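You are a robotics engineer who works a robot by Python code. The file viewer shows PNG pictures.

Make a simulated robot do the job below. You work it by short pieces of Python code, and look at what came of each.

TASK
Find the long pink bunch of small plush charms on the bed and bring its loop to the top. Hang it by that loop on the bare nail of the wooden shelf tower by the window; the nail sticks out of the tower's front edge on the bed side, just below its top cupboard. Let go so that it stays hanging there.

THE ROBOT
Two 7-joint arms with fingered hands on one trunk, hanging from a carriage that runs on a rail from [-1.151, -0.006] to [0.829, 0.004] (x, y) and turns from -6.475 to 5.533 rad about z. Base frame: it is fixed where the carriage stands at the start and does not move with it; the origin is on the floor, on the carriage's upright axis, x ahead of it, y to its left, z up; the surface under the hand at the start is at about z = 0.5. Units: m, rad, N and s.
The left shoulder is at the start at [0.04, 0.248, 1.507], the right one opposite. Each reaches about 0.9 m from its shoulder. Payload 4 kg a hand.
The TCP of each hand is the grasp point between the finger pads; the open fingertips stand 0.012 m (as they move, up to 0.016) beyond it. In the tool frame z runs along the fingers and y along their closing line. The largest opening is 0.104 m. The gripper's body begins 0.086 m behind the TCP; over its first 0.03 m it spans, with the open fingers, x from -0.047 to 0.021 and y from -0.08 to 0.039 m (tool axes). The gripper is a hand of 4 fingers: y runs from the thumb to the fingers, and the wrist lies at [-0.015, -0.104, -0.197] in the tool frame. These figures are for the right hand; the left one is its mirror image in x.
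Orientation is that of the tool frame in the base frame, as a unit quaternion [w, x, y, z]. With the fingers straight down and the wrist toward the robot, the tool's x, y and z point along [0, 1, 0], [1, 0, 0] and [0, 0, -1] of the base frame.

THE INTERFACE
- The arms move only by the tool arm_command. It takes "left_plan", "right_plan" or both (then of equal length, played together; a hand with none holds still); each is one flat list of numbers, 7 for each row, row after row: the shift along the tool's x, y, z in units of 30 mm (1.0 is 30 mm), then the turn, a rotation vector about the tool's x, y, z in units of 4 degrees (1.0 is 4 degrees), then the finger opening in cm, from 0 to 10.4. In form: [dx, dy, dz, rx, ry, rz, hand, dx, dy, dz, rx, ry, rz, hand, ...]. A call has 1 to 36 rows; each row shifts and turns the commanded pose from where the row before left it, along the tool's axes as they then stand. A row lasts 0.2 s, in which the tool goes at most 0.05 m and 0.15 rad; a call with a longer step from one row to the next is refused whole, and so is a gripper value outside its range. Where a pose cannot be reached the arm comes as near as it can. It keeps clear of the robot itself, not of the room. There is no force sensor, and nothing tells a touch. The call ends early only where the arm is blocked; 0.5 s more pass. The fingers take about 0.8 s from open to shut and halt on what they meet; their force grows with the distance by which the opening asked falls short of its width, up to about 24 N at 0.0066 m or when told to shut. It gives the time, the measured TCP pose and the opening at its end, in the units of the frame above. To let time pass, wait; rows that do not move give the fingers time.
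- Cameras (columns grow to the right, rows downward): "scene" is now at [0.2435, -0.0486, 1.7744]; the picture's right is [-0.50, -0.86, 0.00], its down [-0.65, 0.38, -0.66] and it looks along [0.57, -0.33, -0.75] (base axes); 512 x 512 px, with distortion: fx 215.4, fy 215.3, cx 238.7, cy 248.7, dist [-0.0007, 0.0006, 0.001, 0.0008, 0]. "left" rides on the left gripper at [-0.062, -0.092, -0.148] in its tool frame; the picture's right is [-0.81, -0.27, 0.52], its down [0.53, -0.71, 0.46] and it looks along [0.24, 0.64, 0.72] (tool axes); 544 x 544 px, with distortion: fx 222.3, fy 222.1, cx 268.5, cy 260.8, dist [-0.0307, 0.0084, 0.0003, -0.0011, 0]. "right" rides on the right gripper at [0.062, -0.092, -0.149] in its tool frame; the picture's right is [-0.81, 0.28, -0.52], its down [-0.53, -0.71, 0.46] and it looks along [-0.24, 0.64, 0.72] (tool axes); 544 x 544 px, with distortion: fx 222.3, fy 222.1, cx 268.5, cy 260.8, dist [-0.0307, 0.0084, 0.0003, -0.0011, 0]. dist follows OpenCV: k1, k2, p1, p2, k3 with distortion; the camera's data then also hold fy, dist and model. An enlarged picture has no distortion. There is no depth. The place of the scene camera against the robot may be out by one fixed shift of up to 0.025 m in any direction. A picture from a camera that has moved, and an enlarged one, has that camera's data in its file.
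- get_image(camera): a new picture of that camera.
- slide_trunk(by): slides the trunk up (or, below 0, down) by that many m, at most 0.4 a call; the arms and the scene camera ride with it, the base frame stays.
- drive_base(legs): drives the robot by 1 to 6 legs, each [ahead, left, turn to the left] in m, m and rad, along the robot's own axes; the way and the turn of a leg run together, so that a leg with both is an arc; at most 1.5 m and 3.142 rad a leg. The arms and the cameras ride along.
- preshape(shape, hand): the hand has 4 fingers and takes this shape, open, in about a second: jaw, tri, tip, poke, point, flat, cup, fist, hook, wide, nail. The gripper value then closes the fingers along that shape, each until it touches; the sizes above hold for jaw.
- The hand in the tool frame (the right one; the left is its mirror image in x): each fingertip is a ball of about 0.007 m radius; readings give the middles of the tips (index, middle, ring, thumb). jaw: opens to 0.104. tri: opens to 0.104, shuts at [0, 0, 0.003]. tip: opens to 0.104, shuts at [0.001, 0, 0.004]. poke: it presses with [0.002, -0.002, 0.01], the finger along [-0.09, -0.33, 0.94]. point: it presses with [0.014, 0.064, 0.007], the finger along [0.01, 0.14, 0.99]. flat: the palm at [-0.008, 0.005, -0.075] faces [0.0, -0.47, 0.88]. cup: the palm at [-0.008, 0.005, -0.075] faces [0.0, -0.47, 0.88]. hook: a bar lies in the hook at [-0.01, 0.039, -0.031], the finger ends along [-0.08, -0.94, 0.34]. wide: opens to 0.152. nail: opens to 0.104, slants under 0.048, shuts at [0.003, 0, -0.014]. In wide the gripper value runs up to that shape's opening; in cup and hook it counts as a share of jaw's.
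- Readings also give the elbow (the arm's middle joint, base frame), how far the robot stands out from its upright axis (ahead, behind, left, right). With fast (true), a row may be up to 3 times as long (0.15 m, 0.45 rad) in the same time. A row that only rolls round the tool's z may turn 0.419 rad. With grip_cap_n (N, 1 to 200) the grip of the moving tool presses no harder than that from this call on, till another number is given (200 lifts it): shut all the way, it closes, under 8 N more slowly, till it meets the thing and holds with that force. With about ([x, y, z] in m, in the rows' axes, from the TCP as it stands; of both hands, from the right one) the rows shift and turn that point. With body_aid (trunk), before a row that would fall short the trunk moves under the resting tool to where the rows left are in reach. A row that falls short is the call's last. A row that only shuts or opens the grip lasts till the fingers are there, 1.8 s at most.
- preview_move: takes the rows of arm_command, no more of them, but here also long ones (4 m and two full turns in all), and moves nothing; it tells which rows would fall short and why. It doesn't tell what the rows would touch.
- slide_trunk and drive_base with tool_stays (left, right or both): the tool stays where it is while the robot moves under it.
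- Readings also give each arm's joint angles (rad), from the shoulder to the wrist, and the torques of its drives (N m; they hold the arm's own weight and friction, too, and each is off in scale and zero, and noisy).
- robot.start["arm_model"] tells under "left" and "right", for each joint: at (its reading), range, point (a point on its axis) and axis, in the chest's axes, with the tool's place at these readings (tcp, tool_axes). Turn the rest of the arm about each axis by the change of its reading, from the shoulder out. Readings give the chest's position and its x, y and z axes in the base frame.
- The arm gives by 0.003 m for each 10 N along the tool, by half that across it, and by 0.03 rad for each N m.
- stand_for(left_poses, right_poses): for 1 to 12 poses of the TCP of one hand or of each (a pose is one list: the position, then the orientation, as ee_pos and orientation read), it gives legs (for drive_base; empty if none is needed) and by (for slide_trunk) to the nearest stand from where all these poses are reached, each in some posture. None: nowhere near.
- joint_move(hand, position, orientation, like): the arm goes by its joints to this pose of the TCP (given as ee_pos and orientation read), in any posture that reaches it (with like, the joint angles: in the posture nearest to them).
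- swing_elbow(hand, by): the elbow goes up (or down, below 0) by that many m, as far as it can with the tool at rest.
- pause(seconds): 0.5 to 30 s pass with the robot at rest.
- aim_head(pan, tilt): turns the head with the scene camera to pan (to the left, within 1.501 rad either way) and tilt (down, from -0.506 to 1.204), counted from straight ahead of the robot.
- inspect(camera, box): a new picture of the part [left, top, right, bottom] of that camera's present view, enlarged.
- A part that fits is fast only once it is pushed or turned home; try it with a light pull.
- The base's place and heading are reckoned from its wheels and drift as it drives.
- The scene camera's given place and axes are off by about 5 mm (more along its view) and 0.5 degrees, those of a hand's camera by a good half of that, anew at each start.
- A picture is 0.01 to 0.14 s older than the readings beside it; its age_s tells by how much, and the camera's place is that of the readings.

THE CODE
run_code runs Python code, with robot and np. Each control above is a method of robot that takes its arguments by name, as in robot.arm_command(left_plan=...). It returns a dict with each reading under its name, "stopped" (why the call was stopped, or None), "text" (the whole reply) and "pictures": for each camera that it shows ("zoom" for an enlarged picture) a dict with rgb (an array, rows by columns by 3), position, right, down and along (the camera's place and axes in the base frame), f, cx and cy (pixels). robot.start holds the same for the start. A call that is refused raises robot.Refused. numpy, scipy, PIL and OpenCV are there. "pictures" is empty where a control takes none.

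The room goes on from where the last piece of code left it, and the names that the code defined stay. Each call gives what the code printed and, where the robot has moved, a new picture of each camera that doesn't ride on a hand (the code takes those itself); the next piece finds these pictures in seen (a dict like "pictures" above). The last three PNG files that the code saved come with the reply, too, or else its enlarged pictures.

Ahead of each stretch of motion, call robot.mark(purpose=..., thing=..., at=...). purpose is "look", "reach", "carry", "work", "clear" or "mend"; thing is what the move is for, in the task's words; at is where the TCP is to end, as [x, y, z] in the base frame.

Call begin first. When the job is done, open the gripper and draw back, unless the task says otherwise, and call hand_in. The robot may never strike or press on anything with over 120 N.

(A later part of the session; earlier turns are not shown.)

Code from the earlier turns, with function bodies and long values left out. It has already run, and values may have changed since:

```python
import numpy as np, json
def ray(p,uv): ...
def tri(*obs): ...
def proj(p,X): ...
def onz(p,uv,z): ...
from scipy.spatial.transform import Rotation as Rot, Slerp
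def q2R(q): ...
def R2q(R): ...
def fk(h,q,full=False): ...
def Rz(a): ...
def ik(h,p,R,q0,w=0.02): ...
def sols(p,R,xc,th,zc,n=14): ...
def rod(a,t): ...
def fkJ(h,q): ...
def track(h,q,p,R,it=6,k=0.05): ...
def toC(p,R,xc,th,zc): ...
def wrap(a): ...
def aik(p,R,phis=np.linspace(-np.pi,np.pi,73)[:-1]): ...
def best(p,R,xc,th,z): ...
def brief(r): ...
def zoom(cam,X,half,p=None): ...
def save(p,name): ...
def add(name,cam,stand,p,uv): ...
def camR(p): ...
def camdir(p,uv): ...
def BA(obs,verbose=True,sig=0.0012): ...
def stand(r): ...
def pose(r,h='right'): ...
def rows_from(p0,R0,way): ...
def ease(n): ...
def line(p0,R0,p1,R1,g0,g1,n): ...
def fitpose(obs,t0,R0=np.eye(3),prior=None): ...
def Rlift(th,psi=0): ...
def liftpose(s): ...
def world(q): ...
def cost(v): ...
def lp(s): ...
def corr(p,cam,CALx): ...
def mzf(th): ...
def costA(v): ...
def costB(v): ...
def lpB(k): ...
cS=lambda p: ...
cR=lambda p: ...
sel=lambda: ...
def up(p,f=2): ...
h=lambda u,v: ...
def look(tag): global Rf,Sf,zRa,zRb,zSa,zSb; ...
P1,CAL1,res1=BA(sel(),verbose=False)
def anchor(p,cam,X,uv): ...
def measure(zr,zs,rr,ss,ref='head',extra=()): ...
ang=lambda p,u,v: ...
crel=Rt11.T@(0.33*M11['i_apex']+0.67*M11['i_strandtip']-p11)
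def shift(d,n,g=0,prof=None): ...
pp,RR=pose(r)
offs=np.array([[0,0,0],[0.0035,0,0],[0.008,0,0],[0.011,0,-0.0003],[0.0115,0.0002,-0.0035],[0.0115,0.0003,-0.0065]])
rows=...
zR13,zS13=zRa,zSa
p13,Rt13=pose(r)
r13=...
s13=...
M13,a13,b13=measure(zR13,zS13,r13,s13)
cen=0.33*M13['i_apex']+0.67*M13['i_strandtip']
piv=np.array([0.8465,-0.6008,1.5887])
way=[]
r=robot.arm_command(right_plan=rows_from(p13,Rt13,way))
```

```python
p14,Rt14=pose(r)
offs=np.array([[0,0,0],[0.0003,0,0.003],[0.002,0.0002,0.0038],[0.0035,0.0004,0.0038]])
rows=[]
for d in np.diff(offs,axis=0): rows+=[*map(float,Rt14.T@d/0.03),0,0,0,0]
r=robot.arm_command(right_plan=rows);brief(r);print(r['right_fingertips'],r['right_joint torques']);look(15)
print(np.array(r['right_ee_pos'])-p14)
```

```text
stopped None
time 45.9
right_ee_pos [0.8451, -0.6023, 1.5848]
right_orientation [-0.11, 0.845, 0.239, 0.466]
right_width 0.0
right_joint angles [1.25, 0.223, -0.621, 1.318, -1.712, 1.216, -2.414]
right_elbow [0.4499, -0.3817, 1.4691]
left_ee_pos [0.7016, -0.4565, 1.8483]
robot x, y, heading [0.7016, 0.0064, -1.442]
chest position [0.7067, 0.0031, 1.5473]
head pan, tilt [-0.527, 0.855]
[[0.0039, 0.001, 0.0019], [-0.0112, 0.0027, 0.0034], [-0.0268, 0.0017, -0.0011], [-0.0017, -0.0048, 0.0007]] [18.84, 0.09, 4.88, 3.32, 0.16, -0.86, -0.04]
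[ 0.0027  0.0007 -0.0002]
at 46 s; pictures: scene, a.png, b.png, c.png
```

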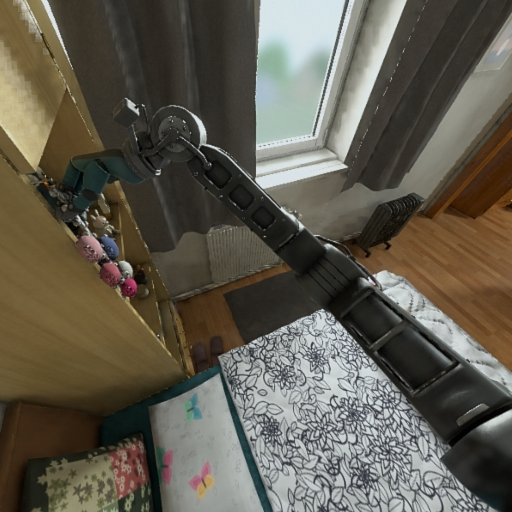

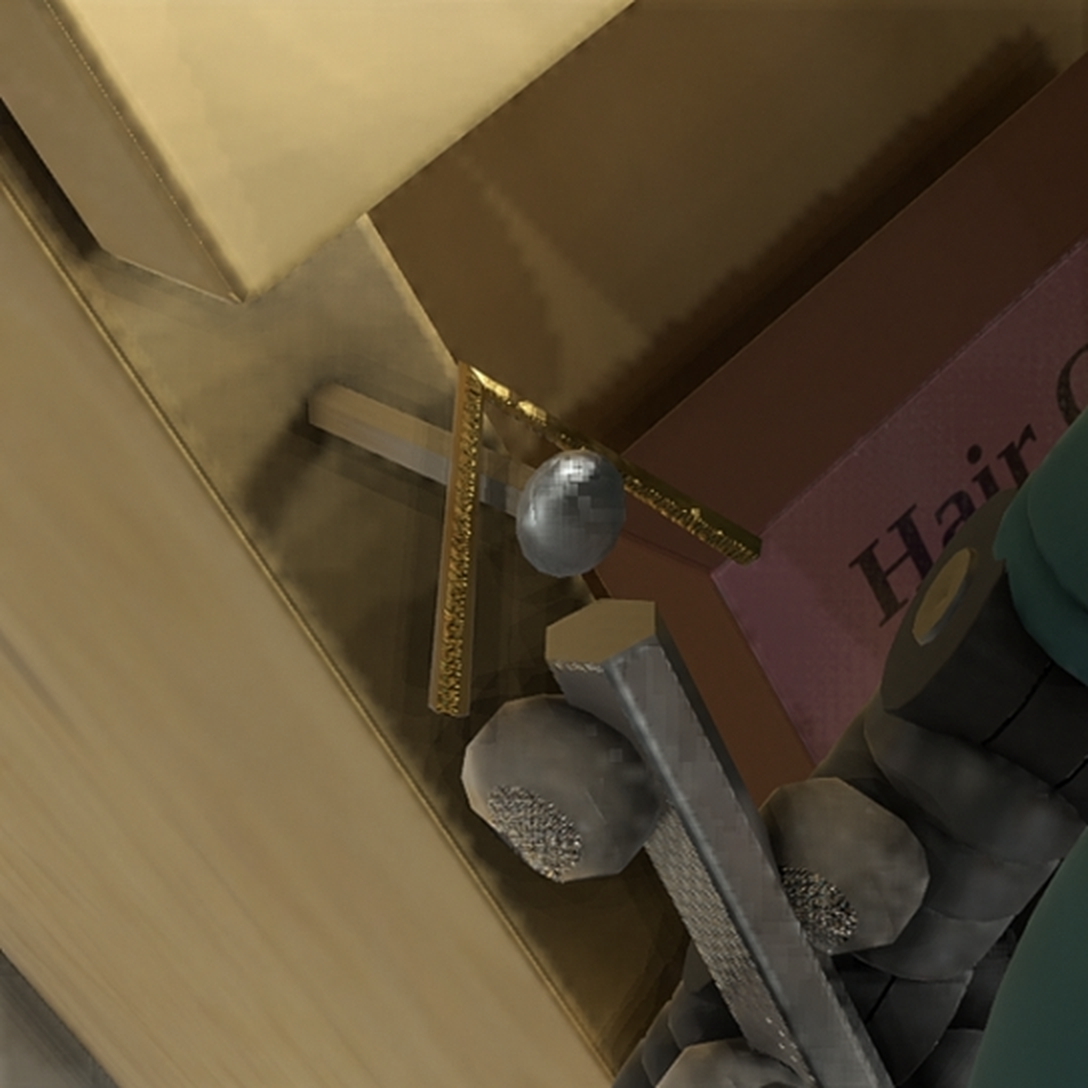

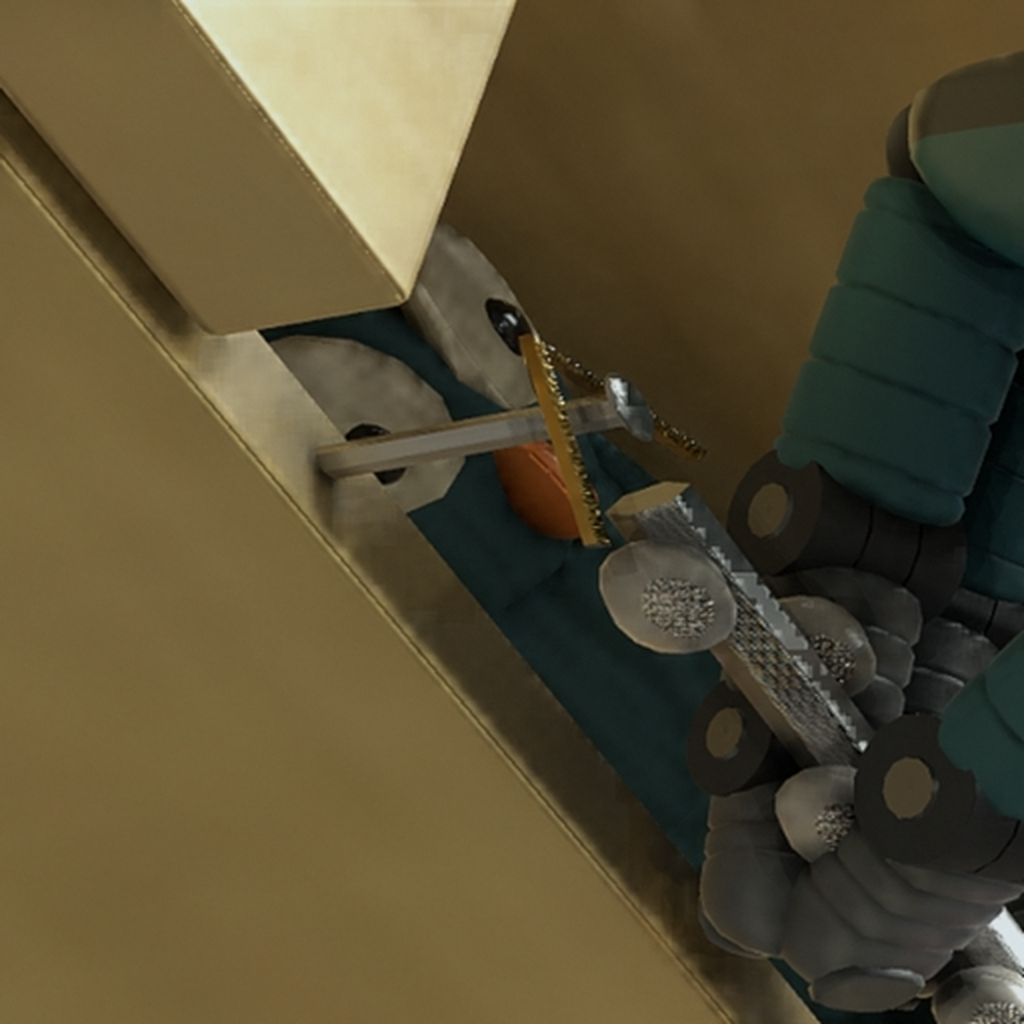

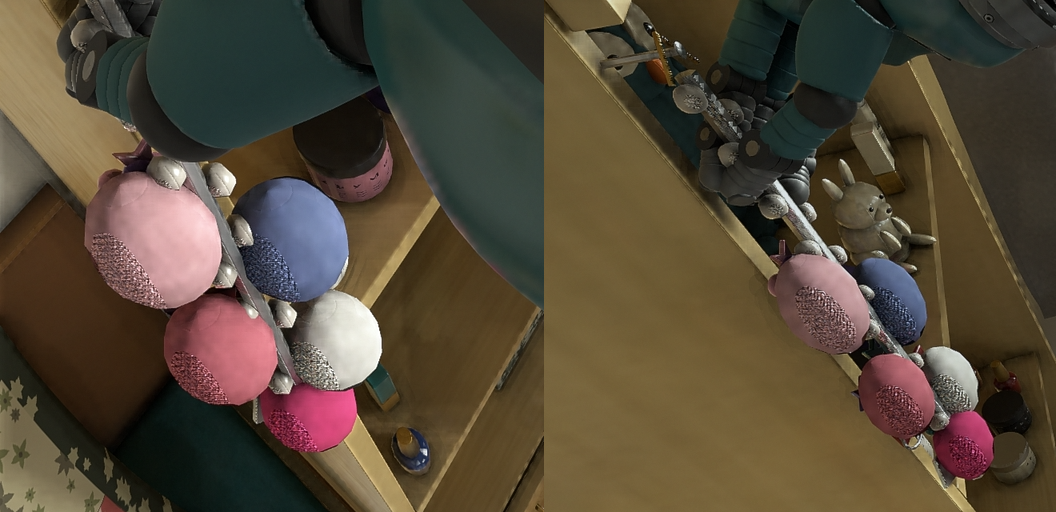

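```python
zR15,zS15=zRa,zSa;p15,Rt15=pose(r)
r15={'head':h(571,513),'root':h(321,407),'i_apex':h(470,370),'i_endA':h(448,711),'i_endB':h(756,550),'i_strandtip':h(601,633)}
s15={'head':h(628,407),'root':h(325,462),'i_apex':h(529,339),'i_endA':h(594,544),'i_endB':h(702,450),'i_strandtip':h(648,499)}
M15,_,_=measure(zR15,zS15,r15,s15)
ap=M15['i_apex']-M15['head']
assert ap[0]>0.003 and ap[2]<0.009
way=[];pp=p15.copy()
back=-Rt15[:,2];flat=np.array([-0.97,-0.24,0.0])
for g,d,w in [(0.5,0.0012,0),(1.3,0.003,0),(2.3,0.005,0),(3.4,0.007,0),(4.3,0.011,0),(5.0,0.016,0.2),(5.6,0.022,0.5),(6.0,0.028,0.8),(6.3,0.028,1),(6.3,0.02,1),(6.3,0.008,1)]:
    v=(1-w)*back+w*flat;pp=pp+d*v/np.linalg.norm(v);way.append((pp,Rt15,g))
rows=rows_from(p15,Rt15,way)
pv=robot.preview_move(right_plan=rows)['text'];print(pv,pp)
if 'every row is in reach' in pv:
    robot.mark(purpose='clear',thing='bunch of plush charms',at=list(map(float,pp)))
    r=robot.arm_command(right_plan=rows);brief(r)
    Rf=robot.get_image(camera='right')['pictures']['right'];Sf=robot.get_image(camera='scene')['pictures']['scene']
    zRa=zoom('right',P1['head']+[0.005,0,-0.005],30,Rf);zSa=zoom('scene',P1['head']+[0.008,0,-0.008],36,Sf)
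    save(up(zRa),'a.png');save(up(zSa),'b.png');save(Rf,'c.png')
```

```text
head [-0.  0.  0.] [0.0, 0.0]
root [26.   0.3  0.1] [0.0001, 0.0001]
i_apex [ 4.  -0.7  8. ] [0.0001, 0.0001]
i_endA [ 6.8  9.2 -8.7] [0.0001, 0.0001]
i_endB [-0.3 -8.  -9.5] [0.0001, 0.0001]
i_strandtip [ 3.5  0.7 -9.3] [0.0, 0.0]
every row is in reach
right fingertips at the last pose, as now bent (base frame): [[0.716, -0.645, 1.618], [0.711, -0.652, 1.605], [0.7, -0.658, 1.594], [0.71, -0.643, 1.614]] [ 0.7115 -0.6485  1.6161]
stopped None
time 48.4
right_ee_pos [0.7118, -0.646, 1.6156]
right_orientation [-0.111, 0.845, 0.239, 0.466]
right_width 0.0624
right_joint angles [1.319, 0.386, -0.51, 1.164, -1.539, 1.389, -2.609]
right_elbow [0.3971, -0.3846, 1.4997]
left_ee_pos [0.7017, -0.4565, 1.8483]
robot x, y, heading [0.7016, 0.0064, -1.442]
chest position [0.7068, 0.0032, 1.5473]
head pan, tilt [-0.527, 0.855]
at 48 s; pictures: scene, a.png, b.png, c.png
```

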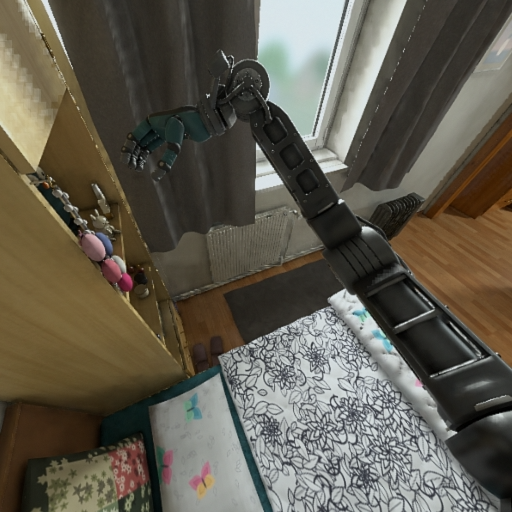

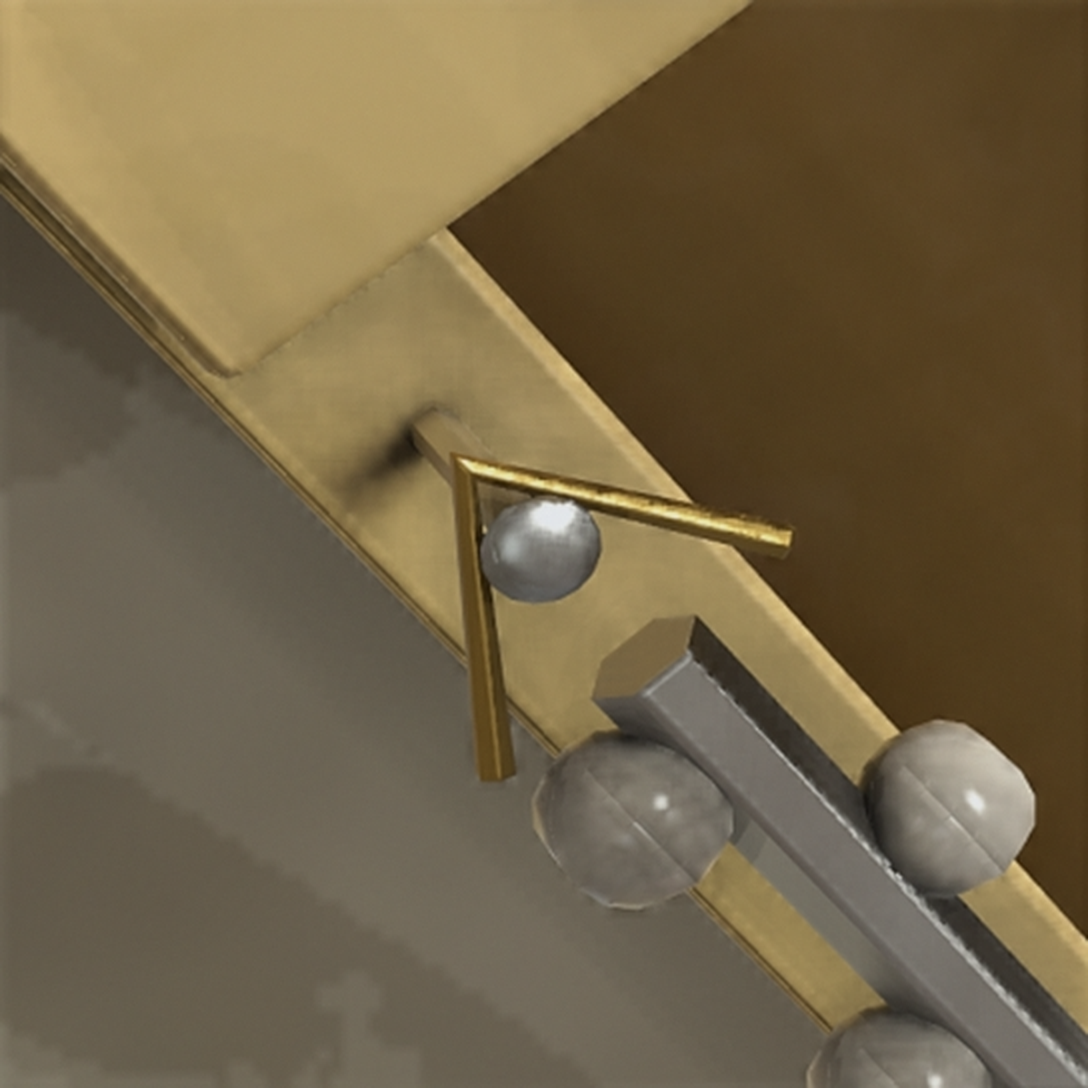

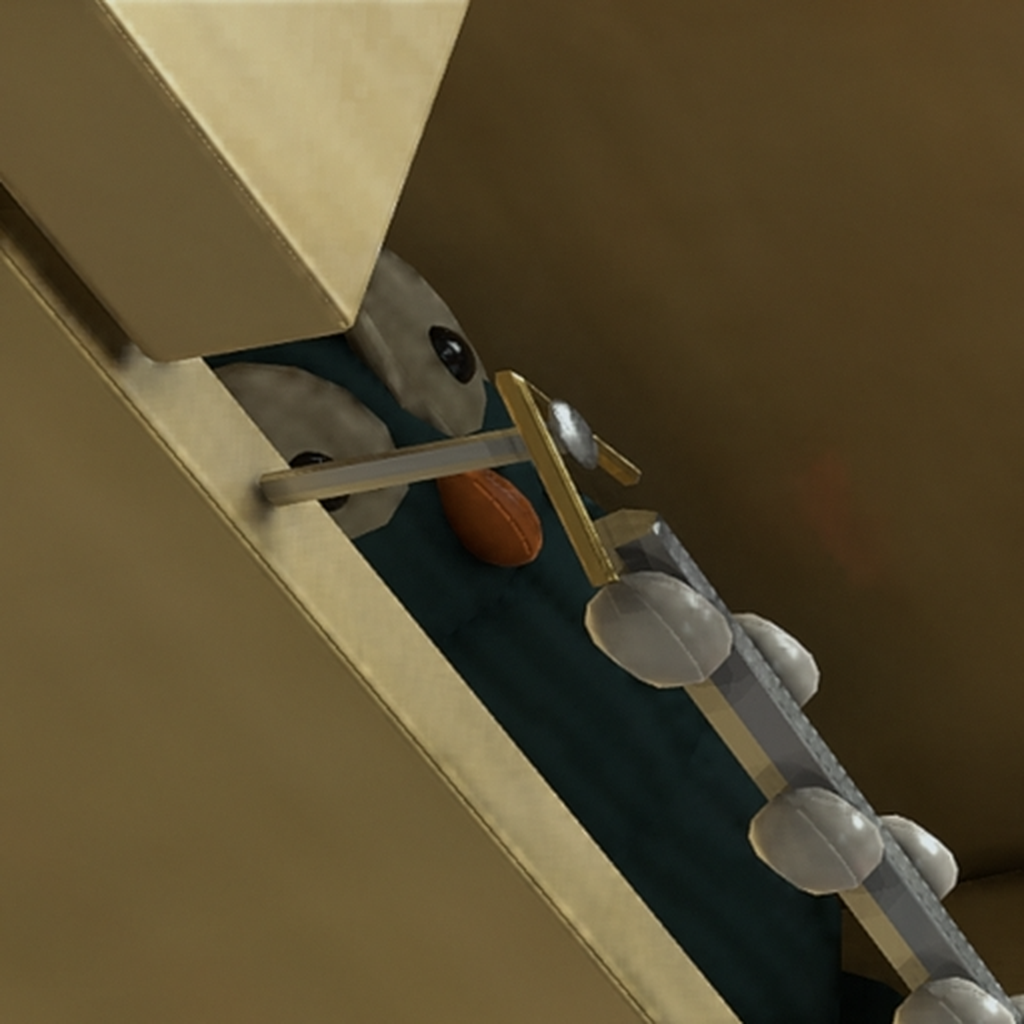

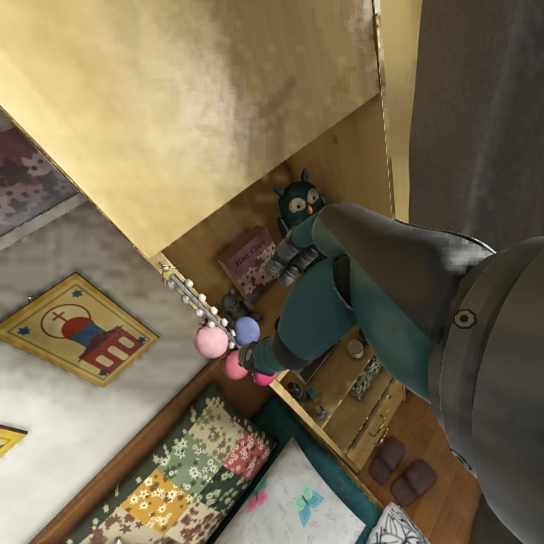

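```python
zS16=zSa
r=robot.pause(seconds=4)
Rf=robot.get_image(camera='right')['pictures']['right'];Sf=robot.get_image(camera='scene')['pictures']['scene']
zRa2=zoom('right',P1['head']+[0.005,0,-0.005],30,Rf);zSa2=zoom('scene',P1['head']+[0.008,0,-0.008],36,Sf)
zW=robot.inspect(camera='scene',box=[10,150,190,330])['pictures']['zoom']
save(np.hstack([zS16['rgb'],zSa2['rgb']]),'a.png');save(np.hstack([zRa['rgb'],zRa2['rgb']]),'b.png');save(zW,'c.png')
```

```text
at 52 s; pictures: scene, a.png, b.png, c.png
```

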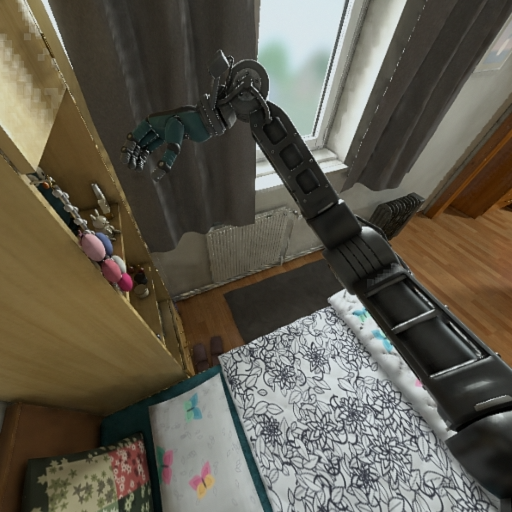

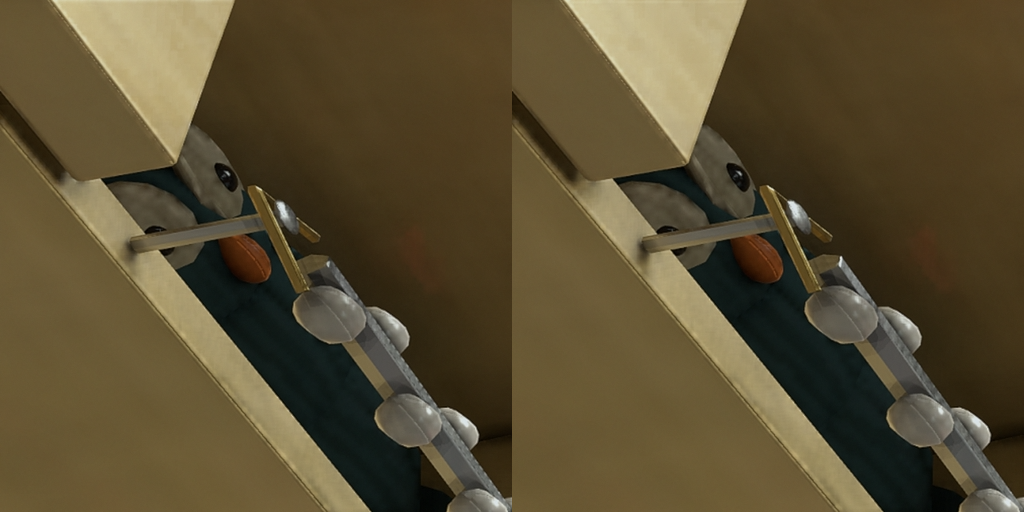

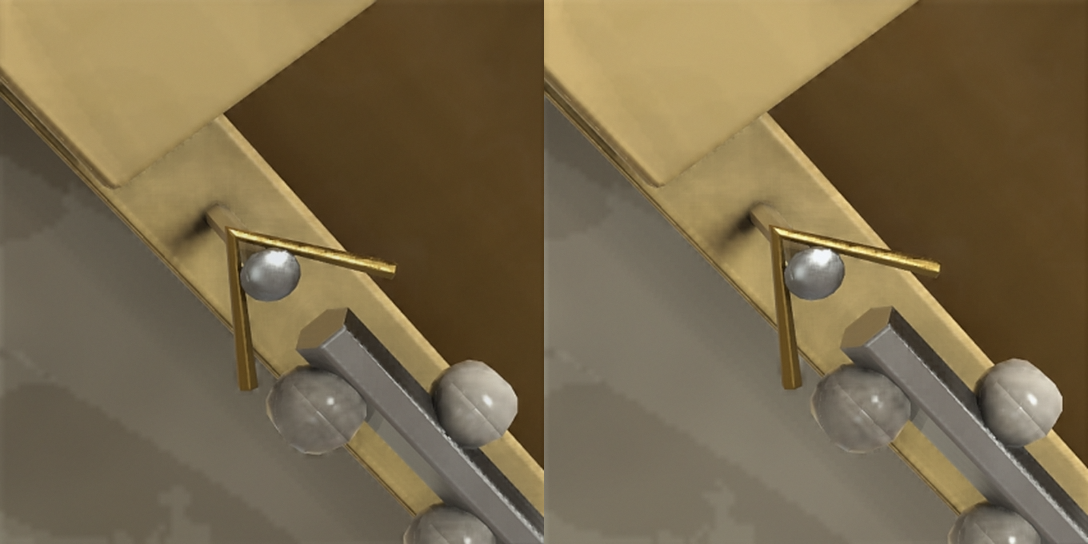

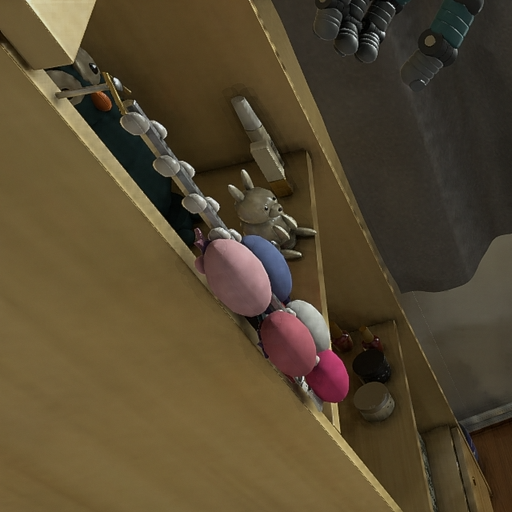

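Request:
hand_in()

```text
Handed in.
```

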